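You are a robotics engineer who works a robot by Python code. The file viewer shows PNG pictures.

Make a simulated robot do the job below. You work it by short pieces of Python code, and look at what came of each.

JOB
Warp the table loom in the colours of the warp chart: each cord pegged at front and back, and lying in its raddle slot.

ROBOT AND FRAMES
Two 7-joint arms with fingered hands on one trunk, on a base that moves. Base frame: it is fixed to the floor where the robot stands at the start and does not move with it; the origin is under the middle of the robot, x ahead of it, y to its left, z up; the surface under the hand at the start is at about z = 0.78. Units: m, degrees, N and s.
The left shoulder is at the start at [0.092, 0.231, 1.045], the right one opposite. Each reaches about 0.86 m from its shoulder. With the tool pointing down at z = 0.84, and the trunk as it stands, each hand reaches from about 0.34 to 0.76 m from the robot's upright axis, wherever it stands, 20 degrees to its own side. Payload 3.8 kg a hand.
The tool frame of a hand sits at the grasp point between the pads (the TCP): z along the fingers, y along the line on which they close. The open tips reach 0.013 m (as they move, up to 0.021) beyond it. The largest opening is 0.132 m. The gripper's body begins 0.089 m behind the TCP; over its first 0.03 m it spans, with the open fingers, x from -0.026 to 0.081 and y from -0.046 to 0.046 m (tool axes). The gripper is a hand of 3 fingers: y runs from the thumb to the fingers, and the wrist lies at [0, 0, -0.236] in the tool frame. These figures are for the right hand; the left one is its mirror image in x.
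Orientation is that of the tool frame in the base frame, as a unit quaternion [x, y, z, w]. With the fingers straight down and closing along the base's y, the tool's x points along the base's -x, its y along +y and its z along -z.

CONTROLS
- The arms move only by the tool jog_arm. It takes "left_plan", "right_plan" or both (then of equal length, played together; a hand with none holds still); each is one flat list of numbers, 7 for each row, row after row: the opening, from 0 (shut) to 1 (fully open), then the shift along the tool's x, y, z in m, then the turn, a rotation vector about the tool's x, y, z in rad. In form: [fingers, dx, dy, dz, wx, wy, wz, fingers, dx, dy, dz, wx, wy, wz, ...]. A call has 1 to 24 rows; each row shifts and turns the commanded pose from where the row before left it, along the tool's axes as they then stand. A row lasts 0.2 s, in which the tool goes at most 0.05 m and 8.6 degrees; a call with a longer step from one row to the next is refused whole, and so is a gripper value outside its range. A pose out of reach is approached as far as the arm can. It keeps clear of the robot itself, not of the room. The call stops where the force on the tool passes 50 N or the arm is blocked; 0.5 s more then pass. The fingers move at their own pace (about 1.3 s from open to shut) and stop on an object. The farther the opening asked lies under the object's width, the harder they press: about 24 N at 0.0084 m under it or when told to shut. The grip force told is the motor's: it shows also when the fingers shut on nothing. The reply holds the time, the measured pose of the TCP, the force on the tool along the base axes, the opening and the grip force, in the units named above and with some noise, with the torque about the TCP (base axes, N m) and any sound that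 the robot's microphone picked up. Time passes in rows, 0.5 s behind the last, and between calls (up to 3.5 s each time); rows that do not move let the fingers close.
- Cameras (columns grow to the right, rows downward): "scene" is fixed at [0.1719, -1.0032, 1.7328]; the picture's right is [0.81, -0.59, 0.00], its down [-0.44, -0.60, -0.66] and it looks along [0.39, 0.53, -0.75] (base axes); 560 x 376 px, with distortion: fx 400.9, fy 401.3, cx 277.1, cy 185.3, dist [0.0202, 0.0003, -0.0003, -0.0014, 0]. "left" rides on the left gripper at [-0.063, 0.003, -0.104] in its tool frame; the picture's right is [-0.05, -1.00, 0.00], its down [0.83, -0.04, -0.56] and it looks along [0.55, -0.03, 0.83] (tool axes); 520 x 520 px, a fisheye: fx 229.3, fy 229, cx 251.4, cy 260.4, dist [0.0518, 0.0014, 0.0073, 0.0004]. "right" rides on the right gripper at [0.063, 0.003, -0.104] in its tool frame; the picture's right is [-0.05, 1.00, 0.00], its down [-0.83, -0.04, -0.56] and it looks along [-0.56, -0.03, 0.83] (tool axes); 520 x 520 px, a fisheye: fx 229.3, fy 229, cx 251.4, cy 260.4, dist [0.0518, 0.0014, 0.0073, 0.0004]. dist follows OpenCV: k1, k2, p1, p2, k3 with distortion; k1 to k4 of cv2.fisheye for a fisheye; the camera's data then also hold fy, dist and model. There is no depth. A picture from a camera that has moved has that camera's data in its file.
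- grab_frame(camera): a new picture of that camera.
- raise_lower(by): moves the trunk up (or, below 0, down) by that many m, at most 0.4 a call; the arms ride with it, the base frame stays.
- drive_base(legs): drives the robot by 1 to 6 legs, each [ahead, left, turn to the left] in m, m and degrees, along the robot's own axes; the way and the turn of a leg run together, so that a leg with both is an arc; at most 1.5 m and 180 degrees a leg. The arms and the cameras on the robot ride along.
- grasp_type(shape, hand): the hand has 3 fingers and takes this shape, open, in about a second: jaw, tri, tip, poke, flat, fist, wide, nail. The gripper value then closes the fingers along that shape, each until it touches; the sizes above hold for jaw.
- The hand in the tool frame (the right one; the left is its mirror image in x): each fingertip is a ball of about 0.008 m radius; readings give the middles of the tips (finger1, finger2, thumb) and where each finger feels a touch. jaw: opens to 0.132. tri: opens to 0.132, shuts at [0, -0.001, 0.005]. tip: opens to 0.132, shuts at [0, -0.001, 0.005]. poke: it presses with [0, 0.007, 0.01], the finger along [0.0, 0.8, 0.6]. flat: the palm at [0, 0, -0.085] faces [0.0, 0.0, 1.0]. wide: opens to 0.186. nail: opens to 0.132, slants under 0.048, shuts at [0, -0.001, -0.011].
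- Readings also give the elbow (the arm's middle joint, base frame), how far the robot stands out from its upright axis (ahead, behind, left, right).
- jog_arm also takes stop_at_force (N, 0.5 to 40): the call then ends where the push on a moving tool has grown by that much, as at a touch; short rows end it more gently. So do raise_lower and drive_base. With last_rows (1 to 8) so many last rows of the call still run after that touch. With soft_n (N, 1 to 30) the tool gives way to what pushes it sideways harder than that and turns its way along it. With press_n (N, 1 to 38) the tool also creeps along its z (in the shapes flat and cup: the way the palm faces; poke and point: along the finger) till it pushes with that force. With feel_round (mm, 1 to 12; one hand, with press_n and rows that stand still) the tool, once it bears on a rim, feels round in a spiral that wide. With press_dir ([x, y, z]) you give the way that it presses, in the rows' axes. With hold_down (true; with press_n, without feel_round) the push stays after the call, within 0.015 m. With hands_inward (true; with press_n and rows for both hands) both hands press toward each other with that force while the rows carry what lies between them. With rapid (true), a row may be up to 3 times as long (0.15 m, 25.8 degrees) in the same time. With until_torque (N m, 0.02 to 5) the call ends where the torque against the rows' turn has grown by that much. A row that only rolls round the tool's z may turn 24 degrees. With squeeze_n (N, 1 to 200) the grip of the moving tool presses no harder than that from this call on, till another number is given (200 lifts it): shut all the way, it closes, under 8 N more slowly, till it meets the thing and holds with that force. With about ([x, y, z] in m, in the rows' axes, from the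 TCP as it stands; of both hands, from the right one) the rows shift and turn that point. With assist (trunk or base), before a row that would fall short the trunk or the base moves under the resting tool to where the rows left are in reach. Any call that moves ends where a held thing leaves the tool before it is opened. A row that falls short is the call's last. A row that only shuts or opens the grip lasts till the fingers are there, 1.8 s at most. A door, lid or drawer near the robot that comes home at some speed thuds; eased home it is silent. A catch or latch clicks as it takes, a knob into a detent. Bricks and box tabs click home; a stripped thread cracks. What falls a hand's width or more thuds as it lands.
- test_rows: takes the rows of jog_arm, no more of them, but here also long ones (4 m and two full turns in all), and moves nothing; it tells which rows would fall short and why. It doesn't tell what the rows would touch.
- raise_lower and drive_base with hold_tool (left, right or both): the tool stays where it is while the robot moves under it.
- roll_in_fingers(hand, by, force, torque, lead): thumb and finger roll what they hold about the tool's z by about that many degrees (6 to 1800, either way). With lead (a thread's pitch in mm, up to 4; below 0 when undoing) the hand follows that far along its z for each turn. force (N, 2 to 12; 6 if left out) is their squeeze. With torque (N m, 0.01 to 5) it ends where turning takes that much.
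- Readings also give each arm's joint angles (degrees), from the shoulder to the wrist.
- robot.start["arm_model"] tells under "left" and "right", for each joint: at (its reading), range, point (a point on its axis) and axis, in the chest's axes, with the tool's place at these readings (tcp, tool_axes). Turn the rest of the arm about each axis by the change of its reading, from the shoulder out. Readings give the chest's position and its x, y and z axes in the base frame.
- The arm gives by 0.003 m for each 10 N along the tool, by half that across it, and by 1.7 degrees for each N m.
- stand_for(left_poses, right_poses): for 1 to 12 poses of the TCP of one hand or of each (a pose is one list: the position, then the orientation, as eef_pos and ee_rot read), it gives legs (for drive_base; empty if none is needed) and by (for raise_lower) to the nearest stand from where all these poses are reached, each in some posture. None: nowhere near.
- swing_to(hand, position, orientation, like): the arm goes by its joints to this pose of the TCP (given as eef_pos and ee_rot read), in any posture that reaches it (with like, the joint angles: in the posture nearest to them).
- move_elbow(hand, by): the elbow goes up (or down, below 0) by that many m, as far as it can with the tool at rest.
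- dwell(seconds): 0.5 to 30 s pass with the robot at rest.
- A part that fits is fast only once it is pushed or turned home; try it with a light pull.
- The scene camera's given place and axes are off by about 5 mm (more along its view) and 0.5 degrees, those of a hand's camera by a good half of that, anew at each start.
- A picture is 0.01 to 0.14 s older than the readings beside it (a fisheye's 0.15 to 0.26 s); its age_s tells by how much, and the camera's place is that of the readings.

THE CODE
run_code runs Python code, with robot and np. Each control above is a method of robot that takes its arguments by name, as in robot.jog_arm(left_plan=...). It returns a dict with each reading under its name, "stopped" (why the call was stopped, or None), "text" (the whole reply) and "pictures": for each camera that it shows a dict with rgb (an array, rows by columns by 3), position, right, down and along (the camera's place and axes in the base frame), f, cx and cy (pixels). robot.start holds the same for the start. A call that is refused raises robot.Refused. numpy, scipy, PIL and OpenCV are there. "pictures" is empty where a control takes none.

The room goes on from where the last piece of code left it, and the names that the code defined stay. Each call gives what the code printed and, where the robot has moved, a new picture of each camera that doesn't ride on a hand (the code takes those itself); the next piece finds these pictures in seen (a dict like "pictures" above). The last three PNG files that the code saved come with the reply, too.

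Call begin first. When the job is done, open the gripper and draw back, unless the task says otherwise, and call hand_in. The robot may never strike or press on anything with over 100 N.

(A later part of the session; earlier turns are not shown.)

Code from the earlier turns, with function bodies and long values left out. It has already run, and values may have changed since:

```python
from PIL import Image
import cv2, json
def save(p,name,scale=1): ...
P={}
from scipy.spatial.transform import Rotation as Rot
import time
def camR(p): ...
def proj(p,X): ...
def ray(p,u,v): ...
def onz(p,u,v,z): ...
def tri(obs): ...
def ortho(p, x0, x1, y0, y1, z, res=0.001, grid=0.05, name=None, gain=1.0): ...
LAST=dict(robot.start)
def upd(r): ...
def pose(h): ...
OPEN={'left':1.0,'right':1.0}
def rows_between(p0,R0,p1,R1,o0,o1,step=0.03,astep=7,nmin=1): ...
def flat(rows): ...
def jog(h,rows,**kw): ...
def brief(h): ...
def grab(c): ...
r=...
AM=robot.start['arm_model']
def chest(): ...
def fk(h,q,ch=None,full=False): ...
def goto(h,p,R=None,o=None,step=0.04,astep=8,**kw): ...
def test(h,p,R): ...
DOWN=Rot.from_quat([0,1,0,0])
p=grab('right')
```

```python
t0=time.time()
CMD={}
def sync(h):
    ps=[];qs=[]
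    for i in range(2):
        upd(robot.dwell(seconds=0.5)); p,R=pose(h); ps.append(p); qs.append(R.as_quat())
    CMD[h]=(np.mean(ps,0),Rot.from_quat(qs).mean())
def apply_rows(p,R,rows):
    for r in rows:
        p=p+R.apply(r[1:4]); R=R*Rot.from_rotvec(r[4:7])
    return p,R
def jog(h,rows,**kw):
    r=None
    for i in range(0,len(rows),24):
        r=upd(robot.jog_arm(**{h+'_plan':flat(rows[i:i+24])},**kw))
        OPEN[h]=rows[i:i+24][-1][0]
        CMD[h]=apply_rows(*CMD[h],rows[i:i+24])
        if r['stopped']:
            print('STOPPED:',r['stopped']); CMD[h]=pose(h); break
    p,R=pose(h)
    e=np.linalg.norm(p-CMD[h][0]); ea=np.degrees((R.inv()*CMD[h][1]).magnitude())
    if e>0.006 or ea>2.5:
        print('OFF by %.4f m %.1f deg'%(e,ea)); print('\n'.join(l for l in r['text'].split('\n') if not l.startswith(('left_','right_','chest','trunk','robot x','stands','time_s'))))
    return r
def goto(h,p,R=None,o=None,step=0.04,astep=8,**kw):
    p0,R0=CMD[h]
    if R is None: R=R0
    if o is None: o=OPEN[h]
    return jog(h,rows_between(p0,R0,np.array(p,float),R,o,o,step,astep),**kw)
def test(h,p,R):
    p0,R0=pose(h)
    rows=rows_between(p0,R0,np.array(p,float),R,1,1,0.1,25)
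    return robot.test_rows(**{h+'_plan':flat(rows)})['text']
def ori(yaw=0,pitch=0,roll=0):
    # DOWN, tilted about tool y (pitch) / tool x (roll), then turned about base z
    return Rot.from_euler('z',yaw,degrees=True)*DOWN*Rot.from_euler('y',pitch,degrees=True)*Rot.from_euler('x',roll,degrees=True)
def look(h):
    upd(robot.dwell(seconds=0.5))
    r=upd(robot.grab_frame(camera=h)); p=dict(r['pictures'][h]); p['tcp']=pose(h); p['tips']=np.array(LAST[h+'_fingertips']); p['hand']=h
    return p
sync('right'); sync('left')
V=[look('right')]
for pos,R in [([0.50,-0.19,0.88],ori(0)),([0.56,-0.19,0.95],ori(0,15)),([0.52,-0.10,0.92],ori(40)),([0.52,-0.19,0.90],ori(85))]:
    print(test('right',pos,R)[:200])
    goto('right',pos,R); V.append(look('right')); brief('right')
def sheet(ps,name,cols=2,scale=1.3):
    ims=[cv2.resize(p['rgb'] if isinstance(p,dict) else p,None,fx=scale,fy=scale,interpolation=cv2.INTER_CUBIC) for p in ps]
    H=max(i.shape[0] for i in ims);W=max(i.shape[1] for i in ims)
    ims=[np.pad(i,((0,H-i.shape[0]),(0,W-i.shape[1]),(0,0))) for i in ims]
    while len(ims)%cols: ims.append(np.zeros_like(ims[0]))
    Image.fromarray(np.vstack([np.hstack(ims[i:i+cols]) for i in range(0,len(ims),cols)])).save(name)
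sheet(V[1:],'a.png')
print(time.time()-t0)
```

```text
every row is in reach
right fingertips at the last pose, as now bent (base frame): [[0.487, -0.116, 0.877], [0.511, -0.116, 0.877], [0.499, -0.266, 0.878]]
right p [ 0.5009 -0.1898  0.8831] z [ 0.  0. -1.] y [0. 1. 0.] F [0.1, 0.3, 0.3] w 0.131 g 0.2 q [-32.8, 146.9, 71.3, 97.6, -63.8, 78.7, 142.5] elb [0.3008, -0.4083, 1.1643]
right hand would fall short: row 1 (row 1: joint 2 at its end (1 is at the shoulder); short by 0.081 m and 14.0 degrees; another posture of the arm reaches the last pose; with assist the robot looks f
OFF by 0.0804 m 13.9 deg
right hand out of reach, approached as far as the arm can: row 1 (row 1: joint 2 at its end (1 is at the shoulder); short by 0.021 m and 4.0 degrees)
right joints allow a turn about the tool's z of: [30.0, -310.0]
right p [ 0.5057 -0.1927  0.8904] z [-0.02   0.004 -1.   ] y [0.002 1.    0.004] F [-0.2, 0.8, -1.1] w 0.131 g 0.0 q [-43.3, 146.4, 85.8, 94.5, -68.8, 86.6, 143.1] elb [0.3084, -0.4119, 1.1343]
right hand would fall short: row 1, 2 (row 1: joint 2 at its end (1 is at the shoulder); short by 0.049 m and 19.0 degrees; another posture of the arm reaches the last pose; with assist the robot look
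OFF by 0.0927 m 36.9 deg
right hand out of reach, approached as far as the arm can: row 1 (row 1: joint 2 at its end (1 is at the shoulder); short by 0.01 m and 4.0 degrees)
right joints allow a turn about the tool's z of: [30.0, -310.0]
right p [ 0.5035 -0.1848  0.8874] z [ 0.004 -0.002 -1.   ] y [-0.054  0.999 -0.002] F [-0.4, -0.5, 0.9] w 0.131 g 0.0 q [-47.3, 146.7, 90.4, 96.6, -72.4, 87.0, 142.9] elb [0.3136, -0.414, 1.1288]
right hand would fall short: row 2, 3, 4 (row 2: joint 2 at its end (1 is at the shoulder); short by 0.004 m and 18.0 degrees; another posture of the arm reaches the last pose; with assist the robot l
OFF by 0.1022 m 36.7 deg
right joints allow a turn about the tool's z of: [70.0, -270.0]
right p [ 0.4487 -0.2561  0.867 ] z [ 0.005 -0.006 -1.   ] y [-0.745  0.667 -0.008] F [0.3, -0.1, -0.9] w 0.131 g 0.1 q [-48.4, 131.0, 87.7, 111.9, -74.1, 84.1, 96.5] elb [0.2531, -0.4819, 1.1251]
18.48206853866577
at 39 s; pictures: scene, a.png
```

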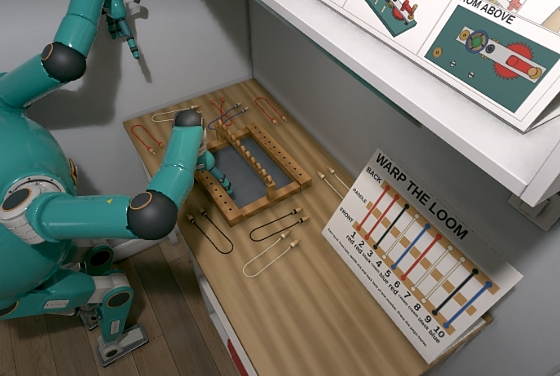

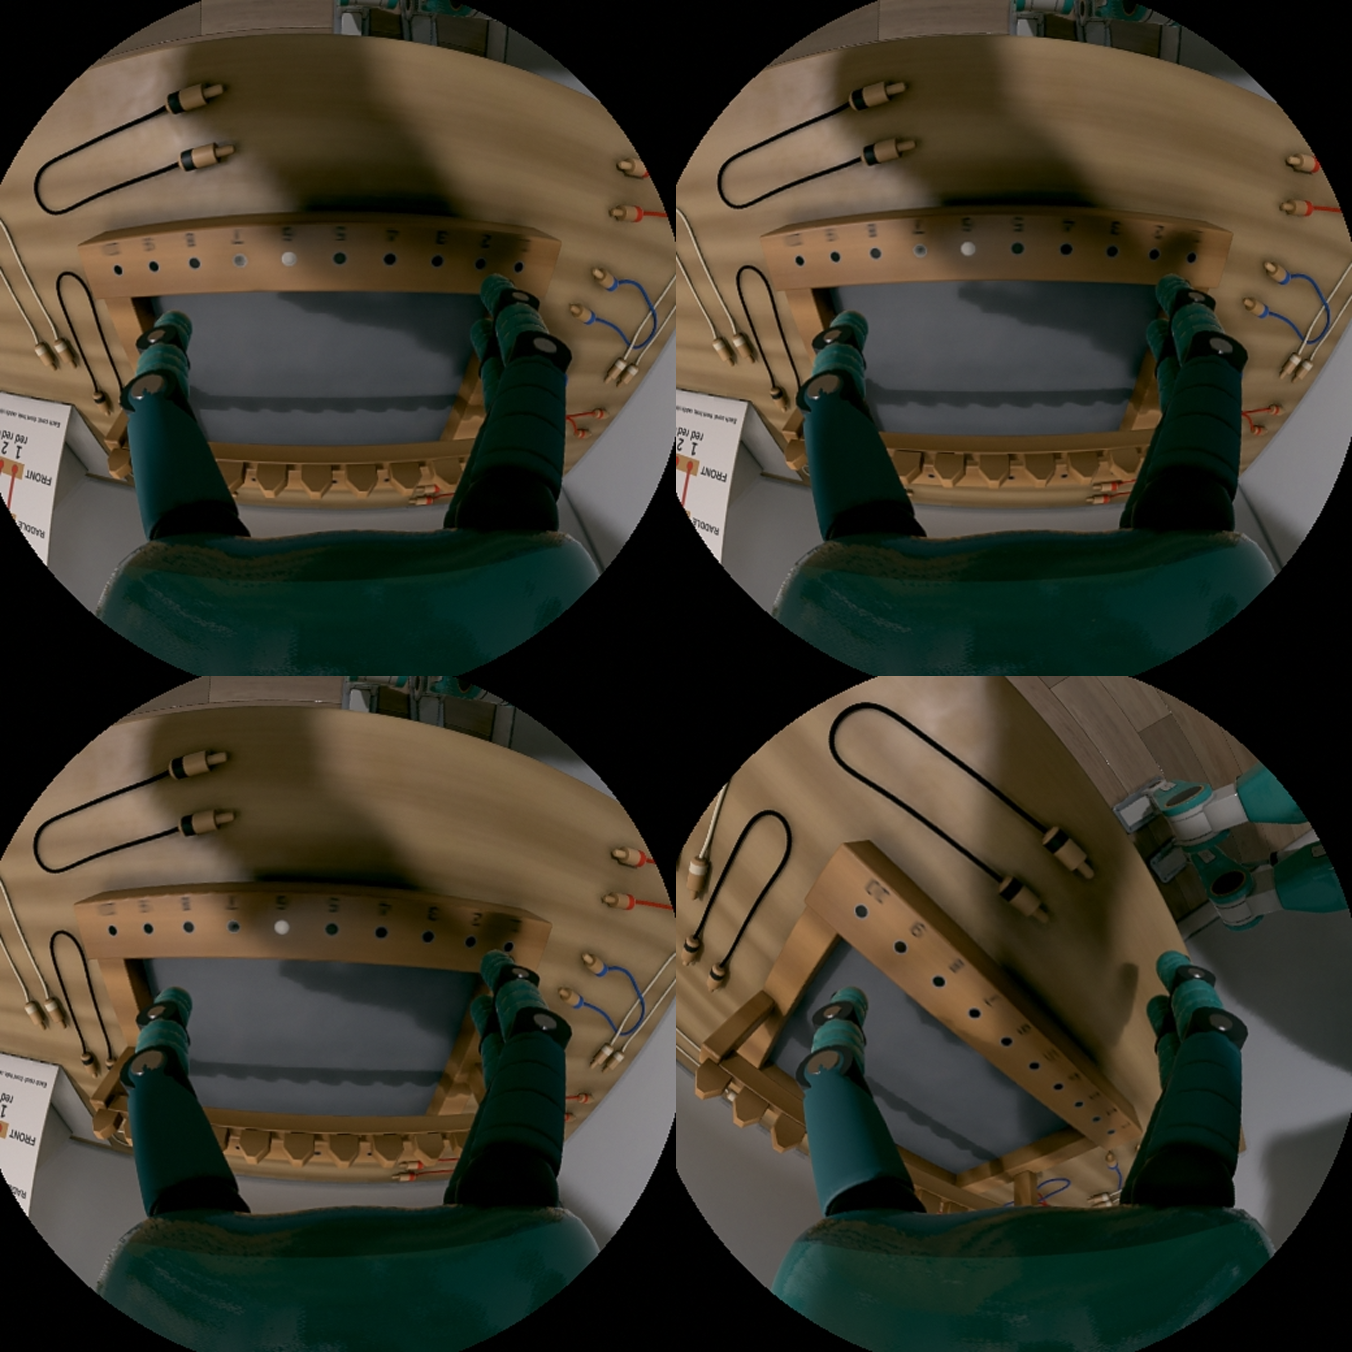

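```python
from scipy.optimize import least_squares
class Bad(Exception): pass
def extra(r): return '\n'.join(l for l in r['text'].split('\n') if not l.startswith(('left_','right_','chest','trunk','robot x','stands','time_s')) and 'joints allow' not in l)
def jog(h,rows,check=True,tol=0.006,**kw):
    r=None
    for i in range(0,len(rows),24):
        rr=rows[i:i+24]
        if check and any(np.any(np.abs(x[1:])>0) for x in rr):
            t=robot.test_rows(**{h+'_plan':flat(rr)})['text']
            if 'every row is in reach' not in t: raise Bad('test: '+t)
        r=upd(robot.jog_arm(**{h+'_plan':flat(rr)},**kw))
        OPEN[h]=rr[-1][0]
        CMD[h]=apply_rows(*CMD[h],rr)
        ex=extra(r)
        if ex: print(ex)
        if r['stopped']:
            CMD[h]=pose(h)
            if 'stop_at_force' in kw or 'feel_round' in kw: return r
            raise Bad('stopped: '+str(r['stopped']))
        if 'press_n' in kw or 'soft_n' in kw: CMD[h]=pose(h)
        p,R=pose(h)
        e=np.linalg.norm(p-CMD[h][0]); ea=np.degrees((R.inv()*CMD[h][1]).magnitude())
        if e>tol or ea>2.5:
            CMD[h]=pose(h); raise Bad('OFF by %.4f m %.1f deg'%(e,ea))
    return r
RNG={h:np.array(AM[h]['range']) for h in AM}
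def rodr(a,t):
    K=np.array([[0,-a[2],a[1]],[a[2],0,-a[0]],[-a[1],a[0],0]]); return np.eye(3)+np.sin(t)*K+(1-np.cos(t))*K@K
AXS={h:np.array(AM[h]['axis'])/np.linalg.norm(AM[h]['axis'],axis=1)[:,None] for h in AM}
PTS={h:np.array(AM[h]['point']) for h in AM}
def fk(h,q,ch=None,full=False):
    m=AM[h]; cp,cR=ch or chest()
    R=np.eye(3); t=np.zeros(3); pts=[]; axs=[]
    for i in range(7):
        a=AXS[h][i]; p=PTS[h][i]
        pts.append(R@p+t); axs.append(R@a)
        Ri=rodr(a,np.radians(q[i]-m['at'][i]))
        t=R@(p-Ri@p)+t; R=R@Ri
    pos=cp+cR@(R@np.array(m['tcp'])+t); M=cR@R@np.array(m['tool_axes']).T
    if full: return pos,M,cp+np.array(pts)@cR.T,np.array(axs)@cR.T
    return pos,M
def ik(h,p,R,q0,ch=None,it=60,center=0.0):
    q=np.array(q0,float); lo,hi=RNG[h].T; Rm=R.as_matrix()
    for k in range(it):
        pos,M,pts,axs=fk(h,q,ch,True)
        e=np.r_[p-pos,0.25*Rot.from_matrix(Rm@M.T).as_rotvec()]
        J=np.vstack([np.cross(axs,pos-pts).T,0.25*axs.T])
        Ji=J.T@np.linalg.inv(J@J.T+1e-4*np.eye(6))
        dq=Ji@e
        if center and k<it-8:
            g=-(1/np.maximum(hi-q,2)**2-1/np.maximum(q-lo,2)**2)*150
            dq=dq+(np.eye(7)-Ji@J)@np.clip(g*center,-0.2,0.2)
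        elif np.linalg.norm(e)<1e-4: break
        m=np.abs(dq).max()
        if m>0.35: dq*=0.35/m
        q=np.clip(q+np.degrees(dq),lo,hi)
    return q,np.linalg.norm(e)
def margin(h,q): return np.minimum(q-RNG[h][:,0],RNG[h][:,1]-q).min()
def allik(h,p,R,n=40,ch=None,seed=0,center=1):
    rs=np.random.RandomState(seed); out=[]
    for i in range(n):
        q0=RNG[h][:,0]+(RNG[h][:,1]-RNG[h][:,0])*(0.1+0.8*rs.rand(7))
        q,e=ik(h,np.array(p,float),R,q0,ch,center=center)
        if e<1e-3 and not any(np.abs(q-o).max()<20 for o in out): out.append(q)
    return sorted(out,key=lambda q:-margin(h,q))
sync('right')
for pos,R in [([0.5,-0.19,0.95],ori(0)),([0.5,-0.19,0.95],ori(90)),([0.5,-0.19,0.95],ori(180)),([0.62,-0.19,0.84],ori(180))]:
    print(pos)
    for q in allik('right',pos,R): print('  ',q.round(0),round(margin('right',q)),fk('right',q,full=True)[2][3].round(2))
```

```text
[0.5, -0.19, 0.95]
   [136.  74. -84. 103. -68.  94. 149.] 21 [ 0.33 -0.43  1.15]
   [ 127.   73.  -71.  103.  108. -100.  -28.] 15 [ 0.34 -0.43  1.12]
[0.5, -0.19, 0.95]
   [131.  73. -77. 103. -70.  97.  61.] 18 [ 0.33 -0.43  1.14]
   [ 126.   72.  -70.  103.  108. -101. -118.] 14 [ 0.34 -0.43  1.12]
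[0.5, -0.19, 0.95]
   [133.  74. -80. 103. 111. -96. 150.] 19 [ 0.33 -0.43  1.14]
   [130.  73. -76. 103. -71.  98. -29.] 17 [ 0.33 -0.43  1.14]
[0.62, -0.19, 0.84]
   [125.  59. -90.  76. -76.  84. -47.] 31 [ 0.38 -0.37  1.1 ]
   [121.  59. -83.  76. 100. -88. 134.] 27 [ 0.38 -0.37  1.08]
   [ 130.  -14.   98.   76.   93.   98. -125.] 9 [ 0.36 -0.05  1.04]
   [ 127.  -14.   93.   76.  -84. -101.   55.] 9 [ 0.36 -0.05  1.02]
at 40 s; pictures: scene
```

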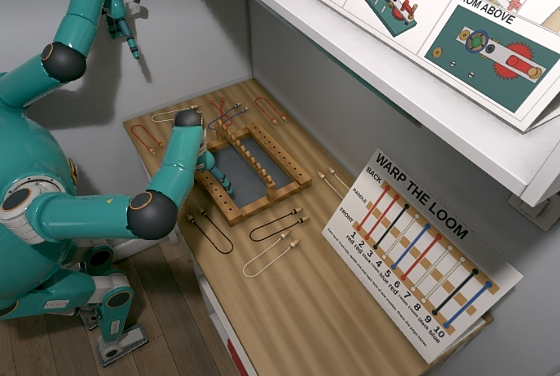

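```python
goto('right',[0.36,-0.36,1.0],ori(48),o=0.5); brief('right')
q0=np.array(LAST['right_joint angles'])
for pos,R in [([0.40,-0.36,1.0],ori(90)),([0.35,-0.5,1.0],ori(90))]:
  q1,e=ik('right',np.array(pos),R,[131,73,-77,103,-70,97,61],center=1); print(q1,e)
  for s in np.linspace(0,1,9):
    pos_,M,pts,_=fk('right',q0+s*(q1-q0),full=True); print(pos_.round(2),pts[3].round(2),pts[5].round(2))
```

```text
right p [ 0.3586 -0.3592  1.0018] z [ 0.004  0.002 -1.   ] y [-0.746  0.666 -0.002] F [0.2, -0.2, -0.4] w 0.0727 g 0.0 q [-31.7, 109.4, 94.6, 114.7, -61.6, 108.9, 86.7] elb [0.1434, -0.5396, 1.1271]
[ 96.5676 102.9688 -32.3148 113.5013 -63.9698 112.1141  45.2151] 1.0915125500533642e-06
[ 0.36 -0.36  1.  ] [ 0.14 -0.54  1.13] [ 0.36 -0.36  1.24]
[ 0.36 -0.37  1.  ] [ 0.14 -0.54  1.12] [ 0.36 -0.37  1.24]
[ 0.36 -0.37  1.  ] [ 0.14 -0.54  1.12] [ 0.36 -0.37  1.23]
[ 0.37 -0.38  0.99] [ 0.15 -0.54  1.11] [ 0.36 -0.38  1.23]
[ 0.37 -0.38  0.99] [ 0.15 -0.54  1.11] [ 0.37 -0.38  1.23]
[ 0.38 -0.38  0.99] [ 0.16 -0.54  1.1 ] [ 0.38 -0.38  1.23]
[ 0.39 -0.37  0.99] [ 0.17 -0.54  1.1 ] [ 0.39 -0.38  1.23]
[ 0.39 -0.37  0.99] [ 0.18 -0.54  1.11] [ 0.39 -0.37  1.23]
[ 0.4  -0.36  1.  ] [ 0.19 -0.53  1.11] [ 0.4  -0.36  1.24]
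[ 65.3859 142.0687 -38.2595 104.0183 -47.5227  86.1523  -0.6502] 8.364189753241844e-05
[ 0.36 -0.36  1.  ] [ 0.14 -0.54  1.13] [ 0.36 -0.36  1.24]
[ 0.37 -0.34  0.99] [ 0.16 -0.53  1.14] [ 0.38 -0.34  1.22]
[ 0.38 -0.34  0.97] [ 0.17 -0.52  1.15] [ 0.4  -0.33  1.21]
[ 0.38 -0.34  0.97] [ 0.18 -0.51  1.17] [ 0.42 -0.33  1.2 ]
[ 0.39 -0.36  0.97] [ 0.17 -0.5   1.19] [ 0.42 -0.34  1.2 ]
[ 0.39 -0.38  0.97] [ 0.15 -0.49  1.21] [ 0.42 -0.36  1.21]
[ 0.39 -0.42  0.98] [ 0.13 -0.48  1.23] [ 0.41 -0.4   1.22]
[ 0.37 -0.46  0.99] [ 0.09 -0.48  1.24] [ 0.39 -0.44  1.23]
[ 0.35 -0.5   1.  ] [ 0.05 -0.47  1.24] [ 0.35 -0.5   1.24]
at 42 s; pictures: scene
```

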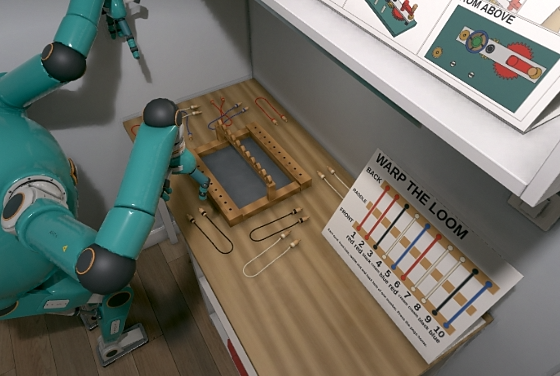

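```python
def swing(h,p,R,like):
    r=upd(robot.swing_to(hand=h,position=[float(x) for x in p],orientation=[float(x) for x in R.as_quat()],like=[float(x) for x in like]))
    ex=extra(r)
    if ex: print(ex)
    CMD[h]=(np.array(p,float),R)
    if r['stopped']: CMD[h]=pose(h); raise Bad(str(r['stopped']))
    return r
q1,e=ik('right',np.array([0.44,-0.28,0.98]),ori(90),[131,73,-77,103,-70,97,61],center=1); print(q1,e)
for s in np.linspace(0,1,7):
    pos_,M,pts,_=fk('right',q0+s*(q1-q0),full=True); print(pos_.round(2),pts[3].round(2),pts[5].round(2))
swing('right',[0.44,-0.28,0.98],ori(90),q1); brief('right')
goto('right',[0.44,-0.28,0.97],ori(90),o=1.0); brief('right')
V2=[]
for pos,R in [([0.48,-0.25,0.90],ori(90)),([0.47,-0.19,0.90],ori(175)),([0.55,-0.10,0.95],ori(135)),([0.56,-0.12,0.95],ori(30))]:
    goto('right',pos,R); V2.append(look('right')); brief('right')
sheet(V2,'a.png')
```

```text
[119.3232  89.9336 -57.9159 113.273  -66.9889 106.7928  56.415 ] 9.297628368716142e-05
[ 0.36 -0.36  1.  ] [ 0.14 -0.54  1.13] [ 0.36 -0.36  1.24]
[ 0.36 -0.38  0.99] [ 0.14 -0.55  1.11] [ 0.36 -0.38  1.23]
[ 0.37 -0.38  0.98] [ 0.14 -0.55  1.09] [ 0.37 -0.4   1.21]
[ 0.39 -0.36  0.96] [ 0.17 -0.55  1.07] [ 0.39 -0.39  1.2 ]
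[ 0.41 -0.34  0.96] [ 0.2  -0.54  1.07] [ 0.41 -0.37  1.19]
[ 0.43 -0.3   0.96] [ 0.24 -0.52  1.08] [ 0.43 -0.33  1.2 ]
[ 0.44 -0.28  0.98] [ 0.26 -0.5   1.12] [ 0.44 -0.28  1.22]
right p [ 0.4399 -0.2803  0.9797] z [ 0.     0.006 -1.   ] y [-1.  0.  0.] F [-1.0, -0.7, 0.6] w 0.0659 g 0.0 q [119.4, 90.1, -57.3, 113.2, -66.6, 107.1, 56.5] elb [0.2614, -0.5028, 1.118]
right p [ 0.4399 -0.2801  0.9701] z [-0.003  0.008 -1.   ] y [-1.     0.003  0.003] F [0.5, 0.1, 0.1] w 0.1031 g 0.0 q [118.1, 90.5, -57.5, 114.2, -67.3, 105.7, 56.5] elb [0.26, -0.4996, 1.1146]
right p [ 0.4811 -0.2512  0.9006] z [ 0.004 -0.001 -1.   ] y [-1.     0.001 -0.004] F [-0.2, -0.6, -0.3] w 0.1312 g 0.0 q [111.4, 82.4, -61.9, 111.9, -77.0, 98.0, 57.6] elb [0.296, -0.4815, 1.0878]
right p [ 0.4699 -0.1898  0.9002] z [ 0.004 -0.    -1.   ] y [-0.088 -0.996 -0.   ] F [-0.1, -0.9, 0.0] w 0.1312 g 0.1 q [108.9, 72.2, -56.2, 113.7, -79.3, 101.6, -16.4] elb [0.3359, -0.4515, 1.0713]
right p [ 0.5505 -0.1004  0.9503] z [-0.     0.004 -1.   ] y [-0.705 -0.709 -0.003] F [-0.5, 0.5, 0.0] w 0.1312 g 0.1 q [127.2, 53.8, -68.5, 85.6, -77.7, 103.0, 17.6] elb [0.3902, -0.3457, 1.1141]
right p [ 0.5599 -0.1205  0.9488] z [-0.002  0.001 -1.   ] y [-0.502  0.865  0.002] F [0.3, -0.2, -0.9] w 0.1312 g 0.0 q [131.7, 56.8, -76.2, 84.4, -74.0, 99.3, 118.3] elb [0.382, -0.3528, 1.1276]
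at 58 s; pictures: scene, a.png
```

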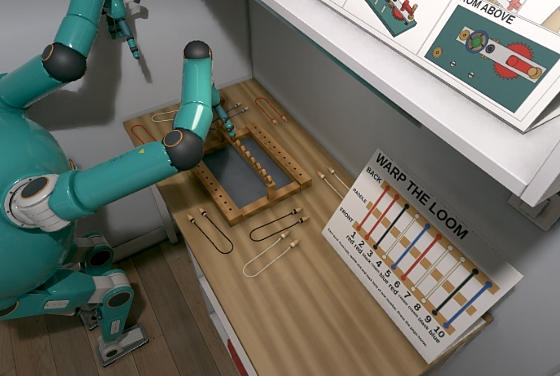

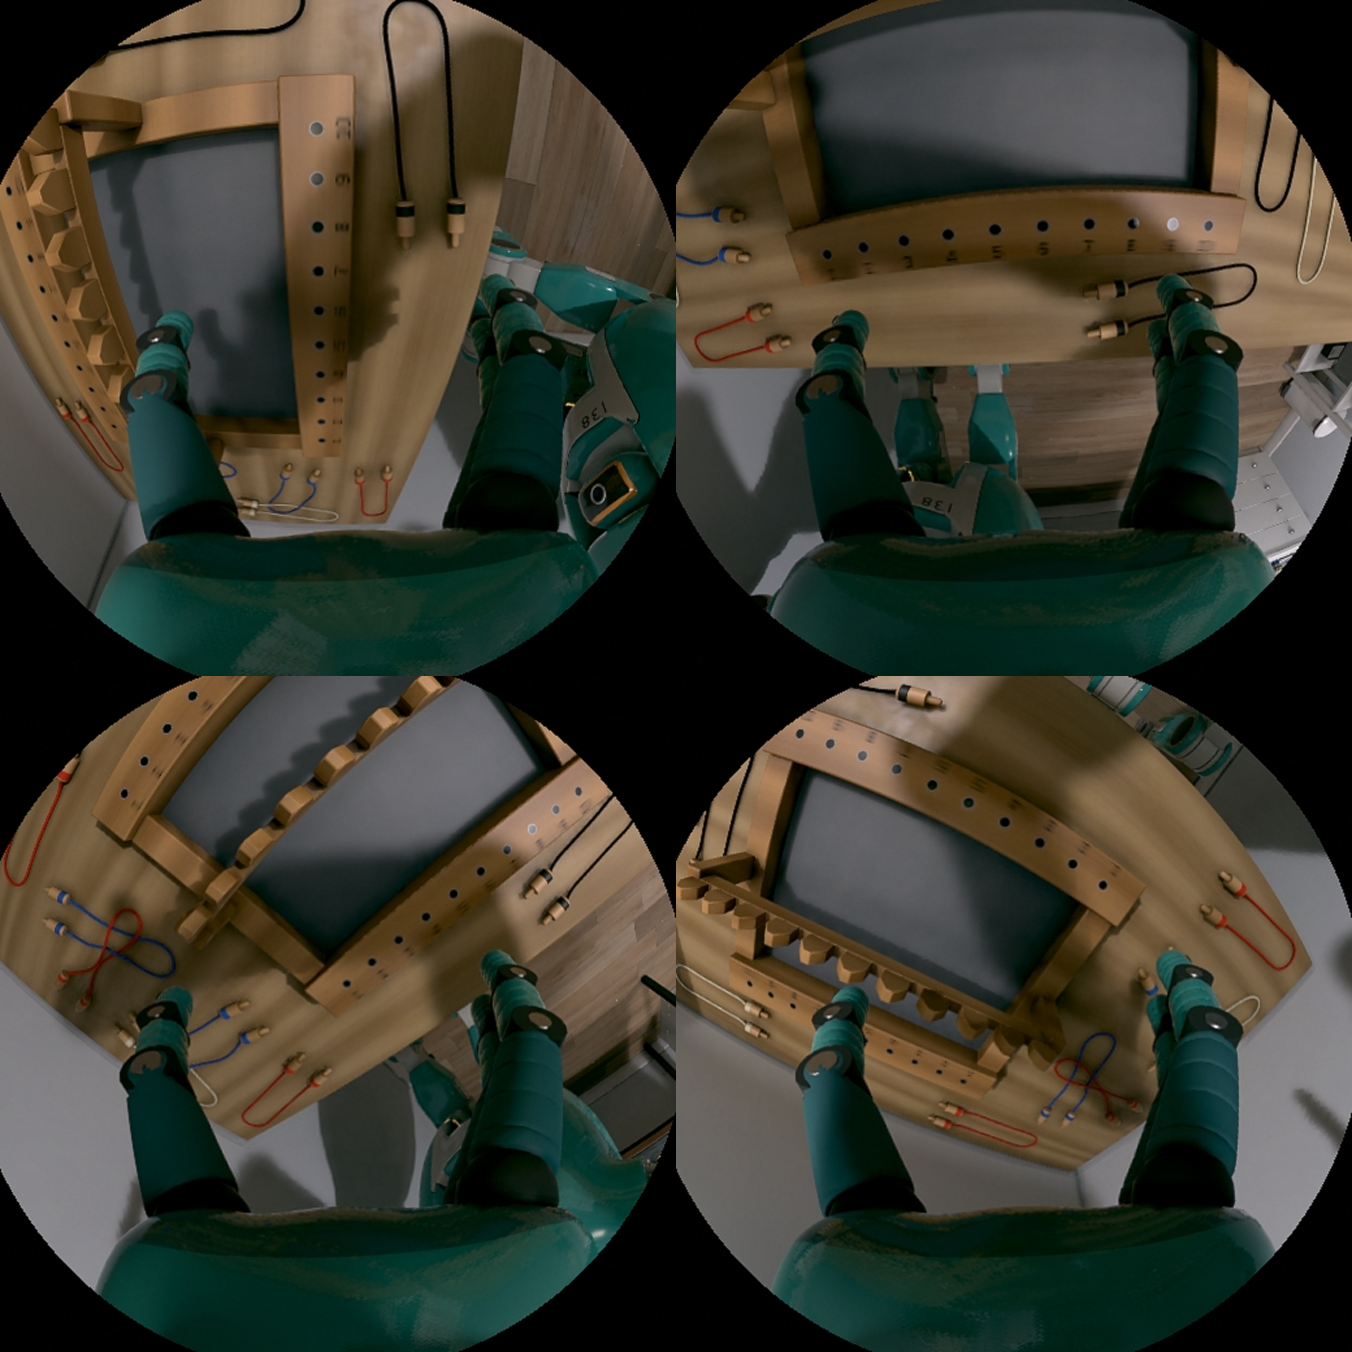

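```python
def patch(p,X,half=0.010,res=0.0002):
    n=int(half/res); g=np.arange(-n,n+1)*res
    G=np.stack(np.broadcast_arrays(X[0]-g[:,None],X[1]-g[None,:],X[2]),-1)
    uv=proj(p,G).astype(np.float32)
    return cv2.remap(p['rgb'],uv[...,0],uv[...,1],cv2.INTER_CUBIC),G,uv
def findhole(p,X,half=0.012,res=0.0002):
    im,G,uv=patch(p,X,half,res)
    if uv.min()<3 or uv.max()>516: return None
    f=im.astype(np.float32)+3
    ch=(f[...,0]-f[...,2])/(f[...,0]+f[...,2]).mean()   # wood high, hole low
    r=0.0038/res; n=int(0.0065/res); yy,xx=np.mgrid[-n:n+1,-n:n+1]
    T=(1/(1+np.exp(-(np.hypot(yy,xx)-r)/2.5))).astype(np.float32)
    m=cv2.matchTemplate(ch,T,cv2.TM_CCOEFF_NORMED)
    i,j=np.unravel_index(m.argmax(),m.shape)
    if min(i,j)==0 or max(i,j)==m.shape[0]-1: return None
    Y=G[i+n,j+n]
    return Y,proj(p,Y),float(m.max())
X,e=tri([(V[0],353/2,565/2),(V2[0],316/1.3,128/1.3),(V2[1],(1208-676)/1.3,225/1.3),(V2[3],(800-676)/1.3,(734-676)/1.3)]); print(X,e); H10=X
X,e=tri([(V[0],926/2,554/2),(V2[0],324/1.3,441/1.3),(V2[1],(827-676)/1.3,254/1.3),(V2[3],(1103-676)/1.3,(885-676)/1.3),(V2[2],347/1.3,(984-676)/1.3)]); print(X,e); H1=X
X,e=tri([(V2[2],124/1.3,(793-676)/1.3),(V2[3],(963-676)/1.3,(1081-676)/1.3)]); print(X,e); B1=X
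print(np.linalg.norm(H10-H1)/9, np.degrees(np.arctan2((H1-H10)[0],(H1-H10)[1])), np.linalg.norm(B1-H1))
# mount as given
def mount_of(p):
    t,R=p['tcp']; return R.inv().apply(p['position']-t), R.inv()*Rot.from_matrix(camR(p).T)
for p in V+V2: a,b=mount_of(p); print(a,b.as_rotvec())
```

```text
[ 0.4858 -0.3321  0.8201] [array([-1.6, -0.2]), array([-2.7,  1. ]), array([-2.5,  0. ]), array([-1.2, -1.7])]
[ 0.4977 -0.0667  0.8209] [array([-0.1, -0.7]), array([-2.1,  0. ]), array([-2.2,  2.5]), array([-1.2, -3.6]), array([-1.5, -0.3])]
[ 0.7434 -0.0784  0.8222] [array([-0.8,  1.2]), array([-0.9, -0.5])]
0.029526211437459163 2.5495858218333303 0.24603008696933498
[ 0.0621  0.0034 -0.1052] [-0.4542 -0.4757  1.5713]
[ 0.0624  0.0033 -0.1033] [-0.4535 -0.4759  1.5717]
[ 0.0632  0.0049 -0.1041] [-0.4527 -0.4777  1.5707]
[ 0.0623  0.004  -0.1042] [-0.4518 -0.4775  1.5698]
[ 0.0629  0.0022 -0.105 ] [-0.4535 -0.4742  1.5706]
[ 0.0624  0.0022 -0.1048] [-0.4539 -0.4746  1.5722]
[ 0.0643  0.0029 -0.1048] [-0.4519 -0.4757  1.5699]
[ 0.0631  0.0037 -0.104 ] [-0.4541 -0.4761  1.5722]
[ 0.0613  0.003  -0.1051] [-0.4523 -0.4787  1.5711]
at 58 s; pictures: none, as the robot has not moved
```

```python
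ms=[mount_of(p) for p in V+V2]
MOUNT0={'right':(np.array([0.063,0.003,-0.104]),Rot.from_quat([m[1].as_quat() for m in ms]).mean())}
print(np.mean([m[0] for m in ms],0))
LOOM=np.array([0.4918,-0.1994,0.8205,np.radians(-2.55),0.030,0.245])
def hole(side,n,L=None):
    L=LOOM if L is None else L
    ex=np.array([np.cos(L[3]),np.sin(L[3]),0]); ey=np.array([-np.sin(L[3]),np.cos(L[3]),0])
    return L[:3]+ey*(5.5-n)*L[4]+ex*(L[5] if side=='B' else 0)
def withcam(p,mount,d=np.zeros(6),wt=0.0):
    t,R=p['tcp']
    R=Rot.from_rotvec(d[3:])*R; t=t+d[:3]
    q=dict(p); q['position']=t+R.apply(mount[0]); M=(R*mount[1]).as_matrix()
    q['right'],q['down'],q['along']=M.T
    return q
def detect(p,thr=0.8,half=0.012):
    out=[]
    for s in 'FB':
        for n in range(1,11):
            X=hole(s,n); w=X-p['position']
            if -w[2]/np.linalg.norm(w)<0.45: continue
            r=findhole(p,X,half)
            if r and r[2]>thr: out.append((s,n,r[1],r[2],r[0]-X))
    return out
def bundle(views,dets,h='right',sp=0.0004,sa=0.002,fixmount=False):
    m0=MOUNT0[h]
    def unpack(x): return x[:6],(m0[0]+x[6:9],Rot.from_rotvec(x[9:12])*m0[1])
    def res(x):
        L,m=unpack(x); r=[x[6:9]/0.003,x[9:12]/0.006]
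        for i,(p,D) in enumerate(zip(views,dets)):
            d=x[12+6*i:18+6*i]; q=withcam(p,m,d); r+=[d[:3]/sp,d[3:]/sa]
            if D: r.append(((proj(q,np.array([hole(a[0],a[1],L) for a in D]))-np.array([a[2] for a in D]))/0.3).ravel())
        return np.concatenate(r)
    x0=np.r_[LOOM,np.zeros(6+6*len(views))]
    s=least_squares(res,x0,loss='soft_l1',x_scale=0.001)
    cov=np.linalg.inv(s.jac.T@s.jac)
    print('rms',np.sqrt(np.mean(s.fun**2)),'sd',np.sqrt(np.diag(cov))[:12])
    print((s.x[12:].reshape(-1,6)*[1000,1000,1000,57.3,57.3,57.3]).round(2))
    return unpack(s.x)
views=V+V2
dets=[detect(p) for p in views]; print([len(d) for d in dets])
LOOM,m=bundle(views,dets); print(LOOM,m[0],(m[1]*MOUNT0['right'][1].inv()).as_rotvec())
MOUNT={'right':m}
```

```text
[ 0.0627  0.0033 -0.1045]
[7, 13, 13, 12, 10, 19, 10, 13, 17]
rms 0.6684140468601808 sd [0.0002 0.0002 0.003  0.0025 0.0001 0.0007 0.0003 0.0003 0.003  0.0011 0.0012 0.0026]
[[ 0.25  0.25  0.13  0.01 -0.02 -0.02]
 [-0.09 -0.59 -0.33  0.03  0.02 -0.01]
 [ 0.26  0.43 -0.22  0.07 -0.05  0.09]
 [-0.66 -0.26 -0.69 -0.01  0.09  0.12]
 [ 0.05 -0.39  0.04 -0.   -0.01  0.02]
 [-0.38  0.06  0.4   0.    0.04 -0.01]
 [ 0.11  0.24  0.61  0.04 -0.02  0.01]
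 [-0.04 -0.1  -0.92  0.02  0.   -0.18]
 [ 0.18  0.17  1.17 -0.02 -0.08 -0.06]]
[ 0.4919 -0.2     0.8182 -0.0509  0.0299  0.2493] [ 0.0649  0.0003 -0.1041] [-0.0027 -0.0042 -0.0002]
at 58 s; pictures: none, as the robot has not moved
```

```python
V3=[]
for pos,R in [([0.56,-0.12,0.97],ori(20,-45)),([0.56,-0.36,0.97],ori(0,-50)),([0.57,-0.22,0.90],ori(-3,-40))]:
    goto('right',pos,R); V3.append(look('right')); brief('right')
for i,p in enumerate(V3): save(p,'abc'[i]+'.png',2)
```

```text
right p [ 0.5599 -0.1204  0.9719] z [ 0.664  0.243 -0.707] y [-0.343  0.939  0.001] F [0.1, -0.3, 0.2] w 0.1312 g 0.1 q [124.4, 79.4, -71.6, 127.7, -110.3, 69.0, 154.4] elb [0.3105, -0.4641, 1.1203]
right p [ 0.5586 -0.3594  0.9689] z [ 0.767 -0.002 -0.642] y [0.004 1.    0.002] F [-0.1, 0.3, -0.1] w 0.1312 g 0.1 q [114.2, 113.4, -72.6, 129.1, -110.9, 54.8, 146.7] elb [0.1409, -0.5436, 1.1179]
right p [ 0.568  -0.2203  0.9008] z [ 0.639 -0.036 -0.769] y [ 0.056  0.998 -0.001] F [-0.9, -0.8, -0.2] w 0.1311 g 0.1 q [118.8, 84.4, -76.9, 128.7, -117.2, 76.5, 170.5] elb [0.2937, -0.4856, 1.0991]
at 64 s; pictures: scene, a.png, b.png, c.png
```

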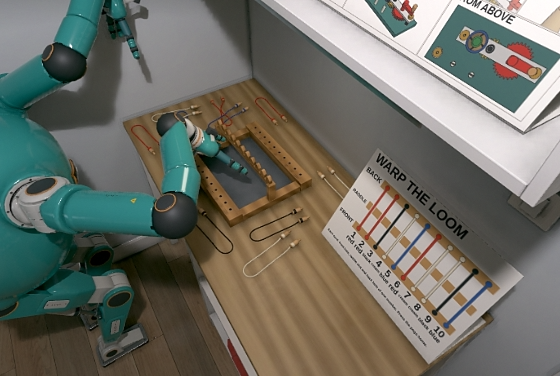

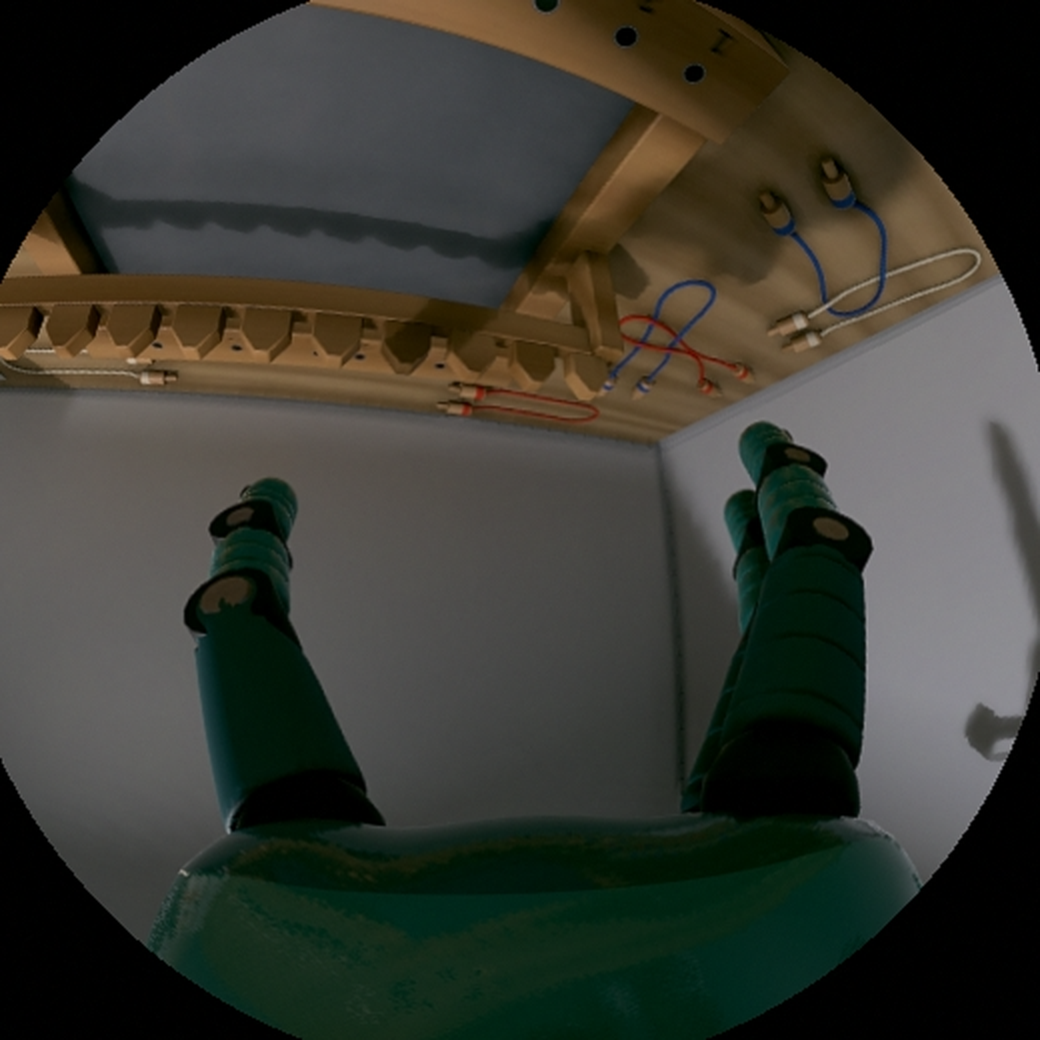

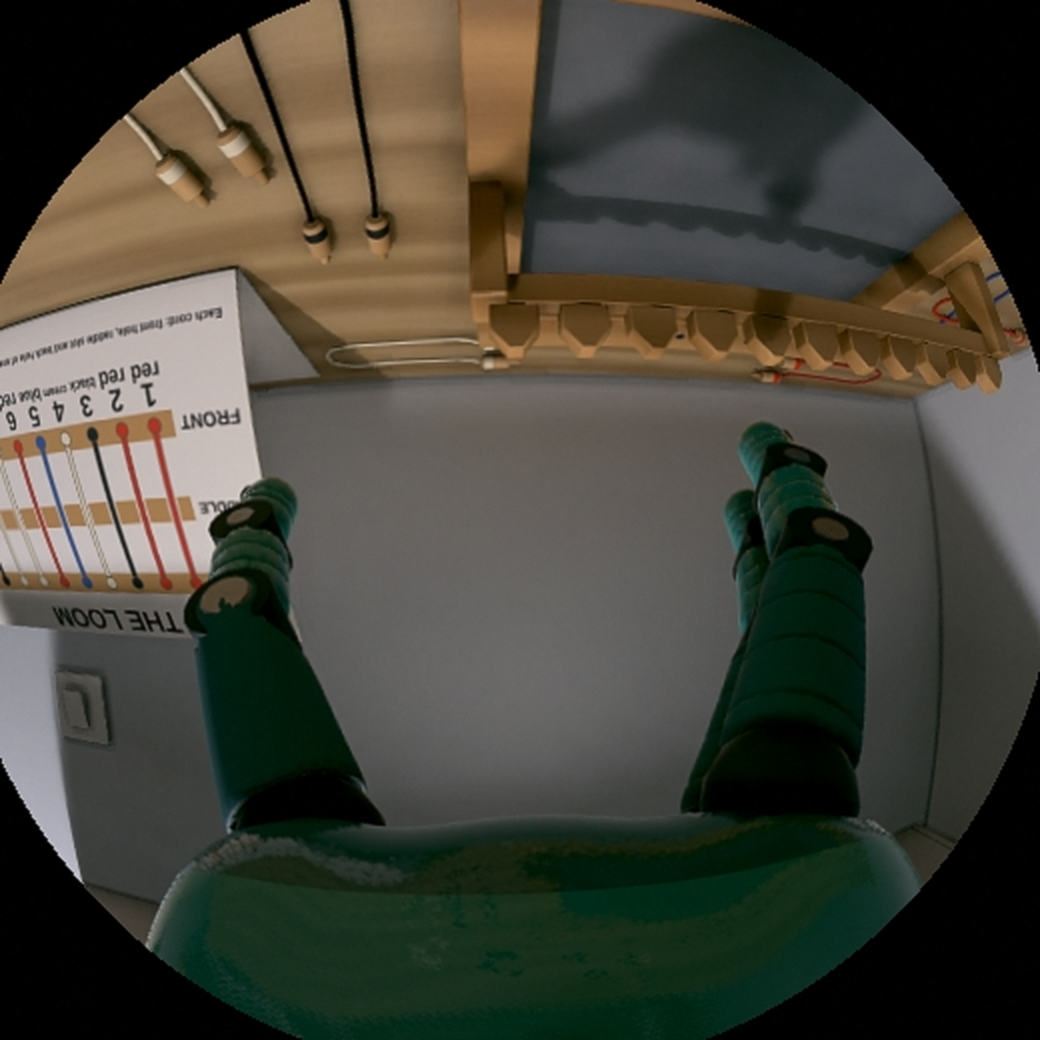

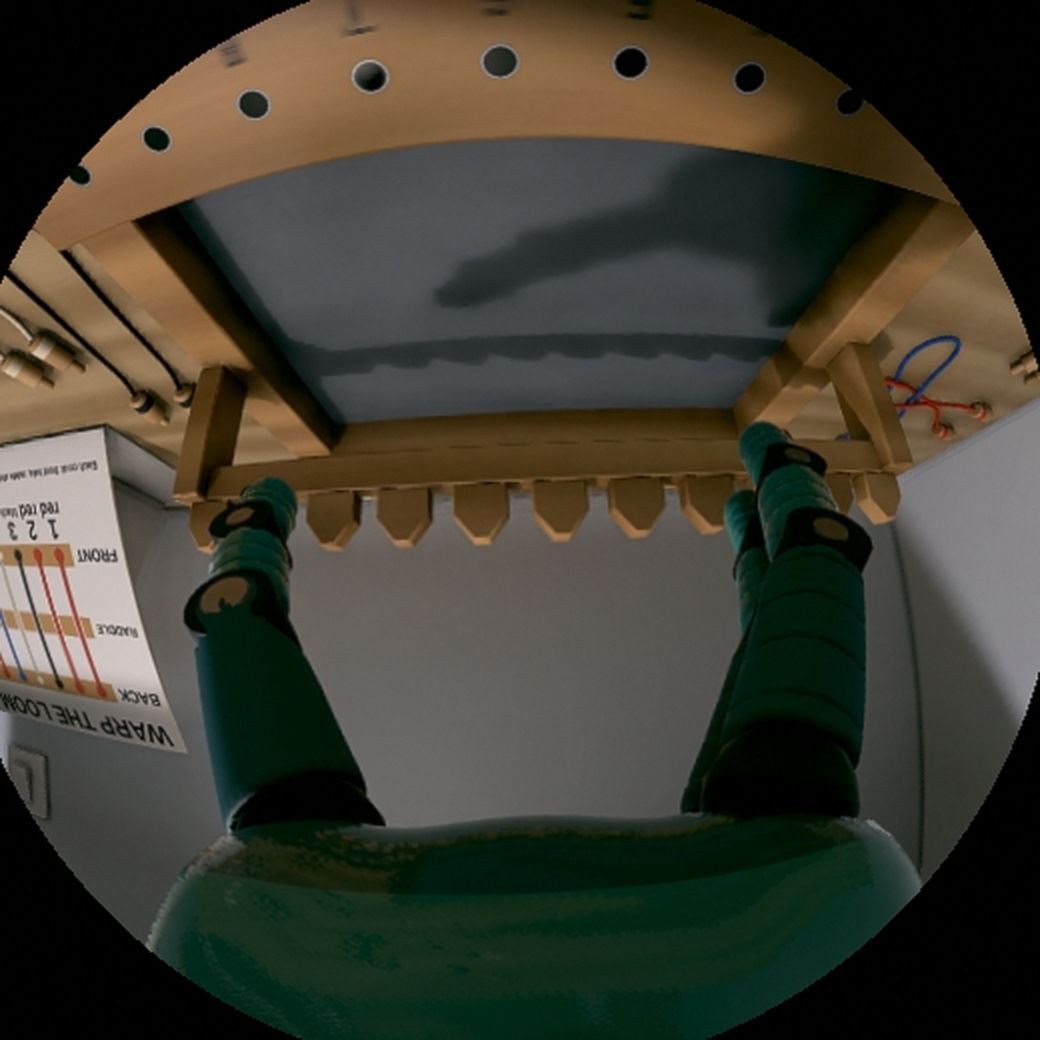

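```python
def cal(p): return withcam(p,MOUNT[p['hand']])
views=V+V2+V3
dets=[detect(cal(p)) for p in views]; print([len(d) for d in dets])
LOOM,m=bundle(views,dets); print(LOOM,m[0],(m[1]*MOUNT0['right'][1].inv()).as_rotvec())
MOUNT['right']=m
a,b,c=[cal(p) for p in V3]; sc=P['scene']
Xc,e=tri([(a,660/2,443/2),(b,914/2,400/2),(sc,633/2.5,196/2.5)]); print('table corner',Xc,e)
w=ray(b,928/2,826/2); t=((Xc-b['position'])[:2]@w[:2])/(w[:2]@w[:2]); print('shelf underside at corner',b['position']+t*w)
print('tooth right end',tri([(b,514/2,357/2),(c,203/2,552/2)]))
print('tooth left end',tri([(b,993/2,391/2),(c,884/2,521/2),(a,588/2,398/2)]))
print('chart front-left foot',tri([(b,237/2,268/2),(c,105/2,427/2),(sc,805/2.5,584/2.5)]))
print('chart top-left',tri([(c,186/2,752/2),(sc,946/2.5,371/2.5)]))
for uv in [(640,0),(1052,316),(1290,490),(1335,515)]:
    print(uv,[onz(sc,uv[0]/2.5,uv[1]/2.5,z).round(3) for z in (1.2,1.25,1.3,1.35)])
# raddle front view
def planeview(p,O,ex,ey,W,H,res,name=None,grid=0.01):
    gx=np.arange(0,W,res); gy=np.arange(0,H,res)
    G=O+gx[None,:,None]*ex+gy[:,None,None]*ey
    uv=proj(p,G).astype(np.float32); im=np.ascontiguousarray(cv2.remap(p['rgb'],uv[...,0],uv[...,1],cv2.INTER_CUBIC))
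    ov=im.copy()
    if grid:
      for g in np.arange(0,W,grid): cv2.line(ov,(int(g/res),0),(int(g/res),im.shape[0]),(0,255,255),1)
      for g in np.arange(0,H,grid): cv2.line(ov,(0,int(g/res)),(im.shape[1],int(g/res)),(0,255,255),1)
    im=cv2.addWeighted(im,0.8,ov,0.2,0)
    if name: Image.fromarray(im).save(name)
    return im
EX=np.array([np.cos(LOOM[3]),np.sin(LOOM[3]),0]); EY=np.array([-np.sin(LOOM[3]),np.cos(LOOM[3]),0]); EZ=np.array([0,0,1.])
ims=[planeview(p,np.r_[LOOM[:2],0.91]+EX*0.144+EY*0.185,-EY,-EZ,0.37,0.09,0.0003) for p in (a,b,c)]
Image.fromarray(np.vstack(ims)).save('a.png')
```

```text
[7, 13, 13, 12, 10, 19, 10, 13, 17, 6, 1, 3]
rms 0.7773381613773781 sd [0.0002 0.0002 0.0008 0.0018 0.0001 0.0007 0.0003 0.0003 0.0006 0.001  0.0011 0.0019]
[[ 0.31  0.23  0.17  0.02 -0.02 -0.02]
 [-0.05 -0.31 -0.27  0.02  0.03 -0.01]
 [ 0.31  0.76 -0.1   0.05 -0.03  0.1 ]
 [-0.64 -0.02 -0.68 -0.01  0.09  0.12]
 [ 0.05 -0.47  0.05 -0.   -0.01  0.04]
 [-0.46 -0.03  0.62 -0.02  0.04 -0.01]
 [ 0.07  0.13  0.76  0.01 -0.02  0.02]
 [-0.09  0.07 -0.53  0.03 -0.   -0.19]
 [ 0.07  0.67  1.51 -0.01 -0.06 -0.05]
 [ 0.29 -0.35 -0.47 -0.05 -0.02  0.02]
 [ 0.05  0.12  0.21  0.07 -0.07  0.02]
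 [-0.2  -0.68 -0.19 -0.03  0.   -0.07]]
[ 0.4919 -0.1999  0.8211 -0.0488  0.03    0.2499] [ 0.0651  0.0001 -0.1073] [-0.0026 -0.0049 -0.0023]
table corner [0.9381 0.2326 0.7799] [array([-3.6, -1. ]), array([-1.1, -1.6]), array([-2.8, -2.6])]
shelf underside at corner [0.9298 0.2395 1.4209]
tooth right end (array([ 0.6076, -0.3565,  0.9022]), [array([-0.1, -0.5]), array([0.2, 0.5])])
tooth left end (array([ 0.6231, -0.0558,  0.9015]), [array([-0.5,  0.8]), array([0.7, 0.2]), array([-0. , -1.2])])
chart front-left foot (array([ 0.6684, -0.5452,  0.7784]), [array([-1.8, -0.1]), array([-0. , -1.8]), array([ 0.4, -1.3])])
chart top-left (array([ 0.8125, -0.557 ,  1.0435]), [array([-1.7, -1.8]), array([-0.1, -1.9])])
(640, 0) [array([0.832, 0.006, 1.2  ]), array([ 0.77 , -0.089,  1.25 ]), array([ 0.708, -0.184,  1.3  ]), array([ 0.646, -0.278,  1.35 ])]
(1052, 316) [array([ 0.78 , -0.667,  1.2  ]), array([ 0.723, -0.699,  1.25 ]), array([ 0.666, -0.73 ,  1.3  ]), array([ 0.609, -0.762,  1.35 ])]
(1290, 490) [array([ 0.768, -0.886,  1.2  ]), array([ 0.712, -0.897,  1.25 ]), array([ 0.656, -0.908,  1.3  ]), array([ 0.6  , -0.919,  1.35 ])]
(1335, 515) [array([ 0.772, -0.917,  1.2  ]), array([ 0.716, -0.925,  1.25 ]), array([ 0.659, -0.933,  1.3  ]), array([ 0.603, -0.941,  1.35 ])]
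at 64 s; pictures: a.png
```

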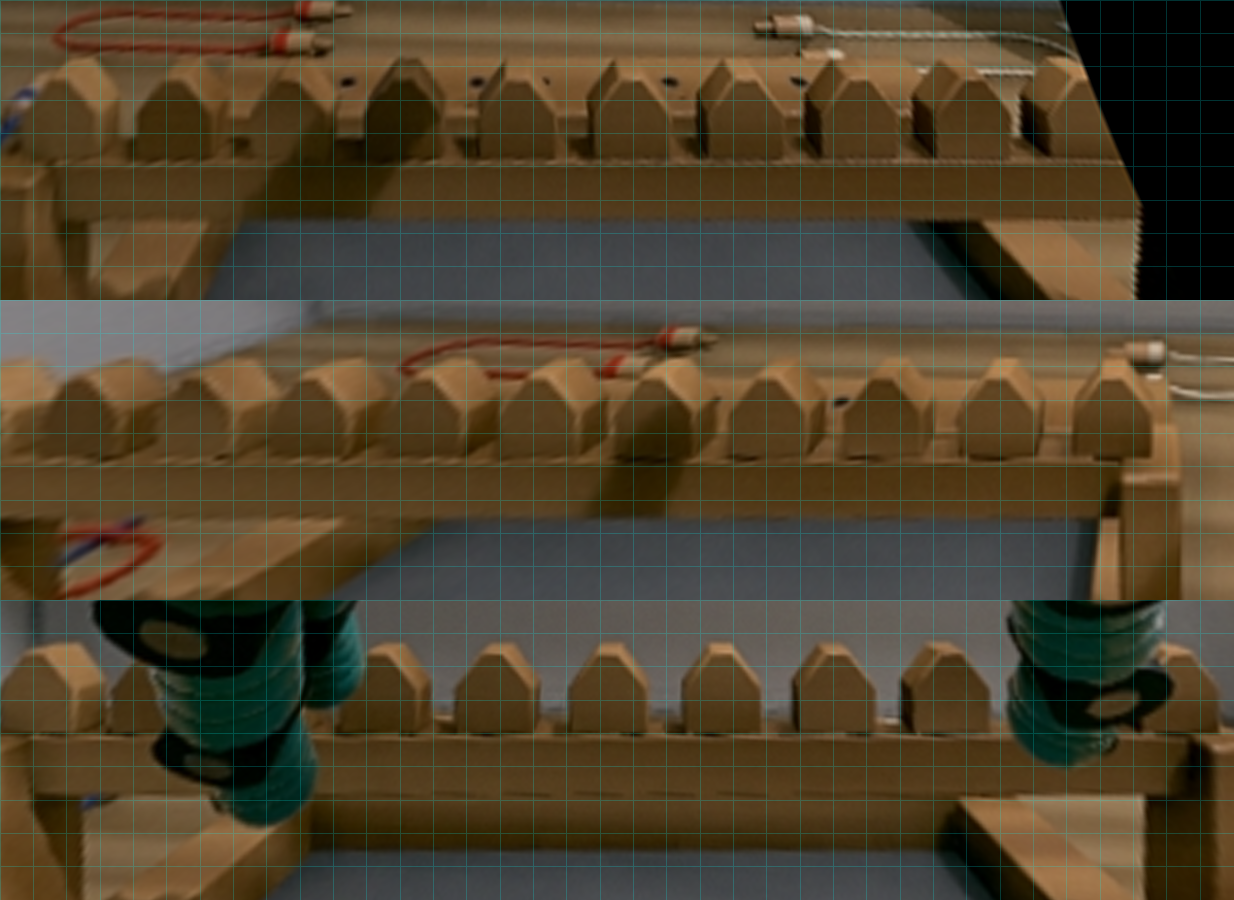

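```python
TZ=0.780
goto('right',[0.47,-0.27,0.95],ori(60)); 
upd(robot.grasp_type(shape='tip',hand='right')); OPEN['right']=1.0
goto('right',[0.41,-0.27,0.90],ori(160),o=0.16)
goto('right',[0.39,-0.275,0.84],ori(249),o=0.16); brief('right')
p=cal(look('right')); print(p['tips'])
save(p,'a.png',2)
ortho(p,0.35,0.46,-0.33,-0.21,TZ+0.0065,res=0.000125,grid=0.01,name='b.png',gain=1.3)
```

```text
right p [ 0.389  -0.2767  0.8396] z [-0.003  0.001 -1.   ] y [ 0.934 -0.357 -0.003] F [0.7, -0.4, 0.3] w 0.0231 g 0.0 q [108.8, 98.0, -69.1, 133.7, -77.3, 85.3, -97.1] elb [0.2227, -0.5248, 1.0966]
[[ 0.0121  0.0183  0.0052]
 [-0.0128  0.0185  0.0049]
 [-0.0001 -0.0203  0.0046]]
at 74 s; pictures: scene, a.png, b.png
```

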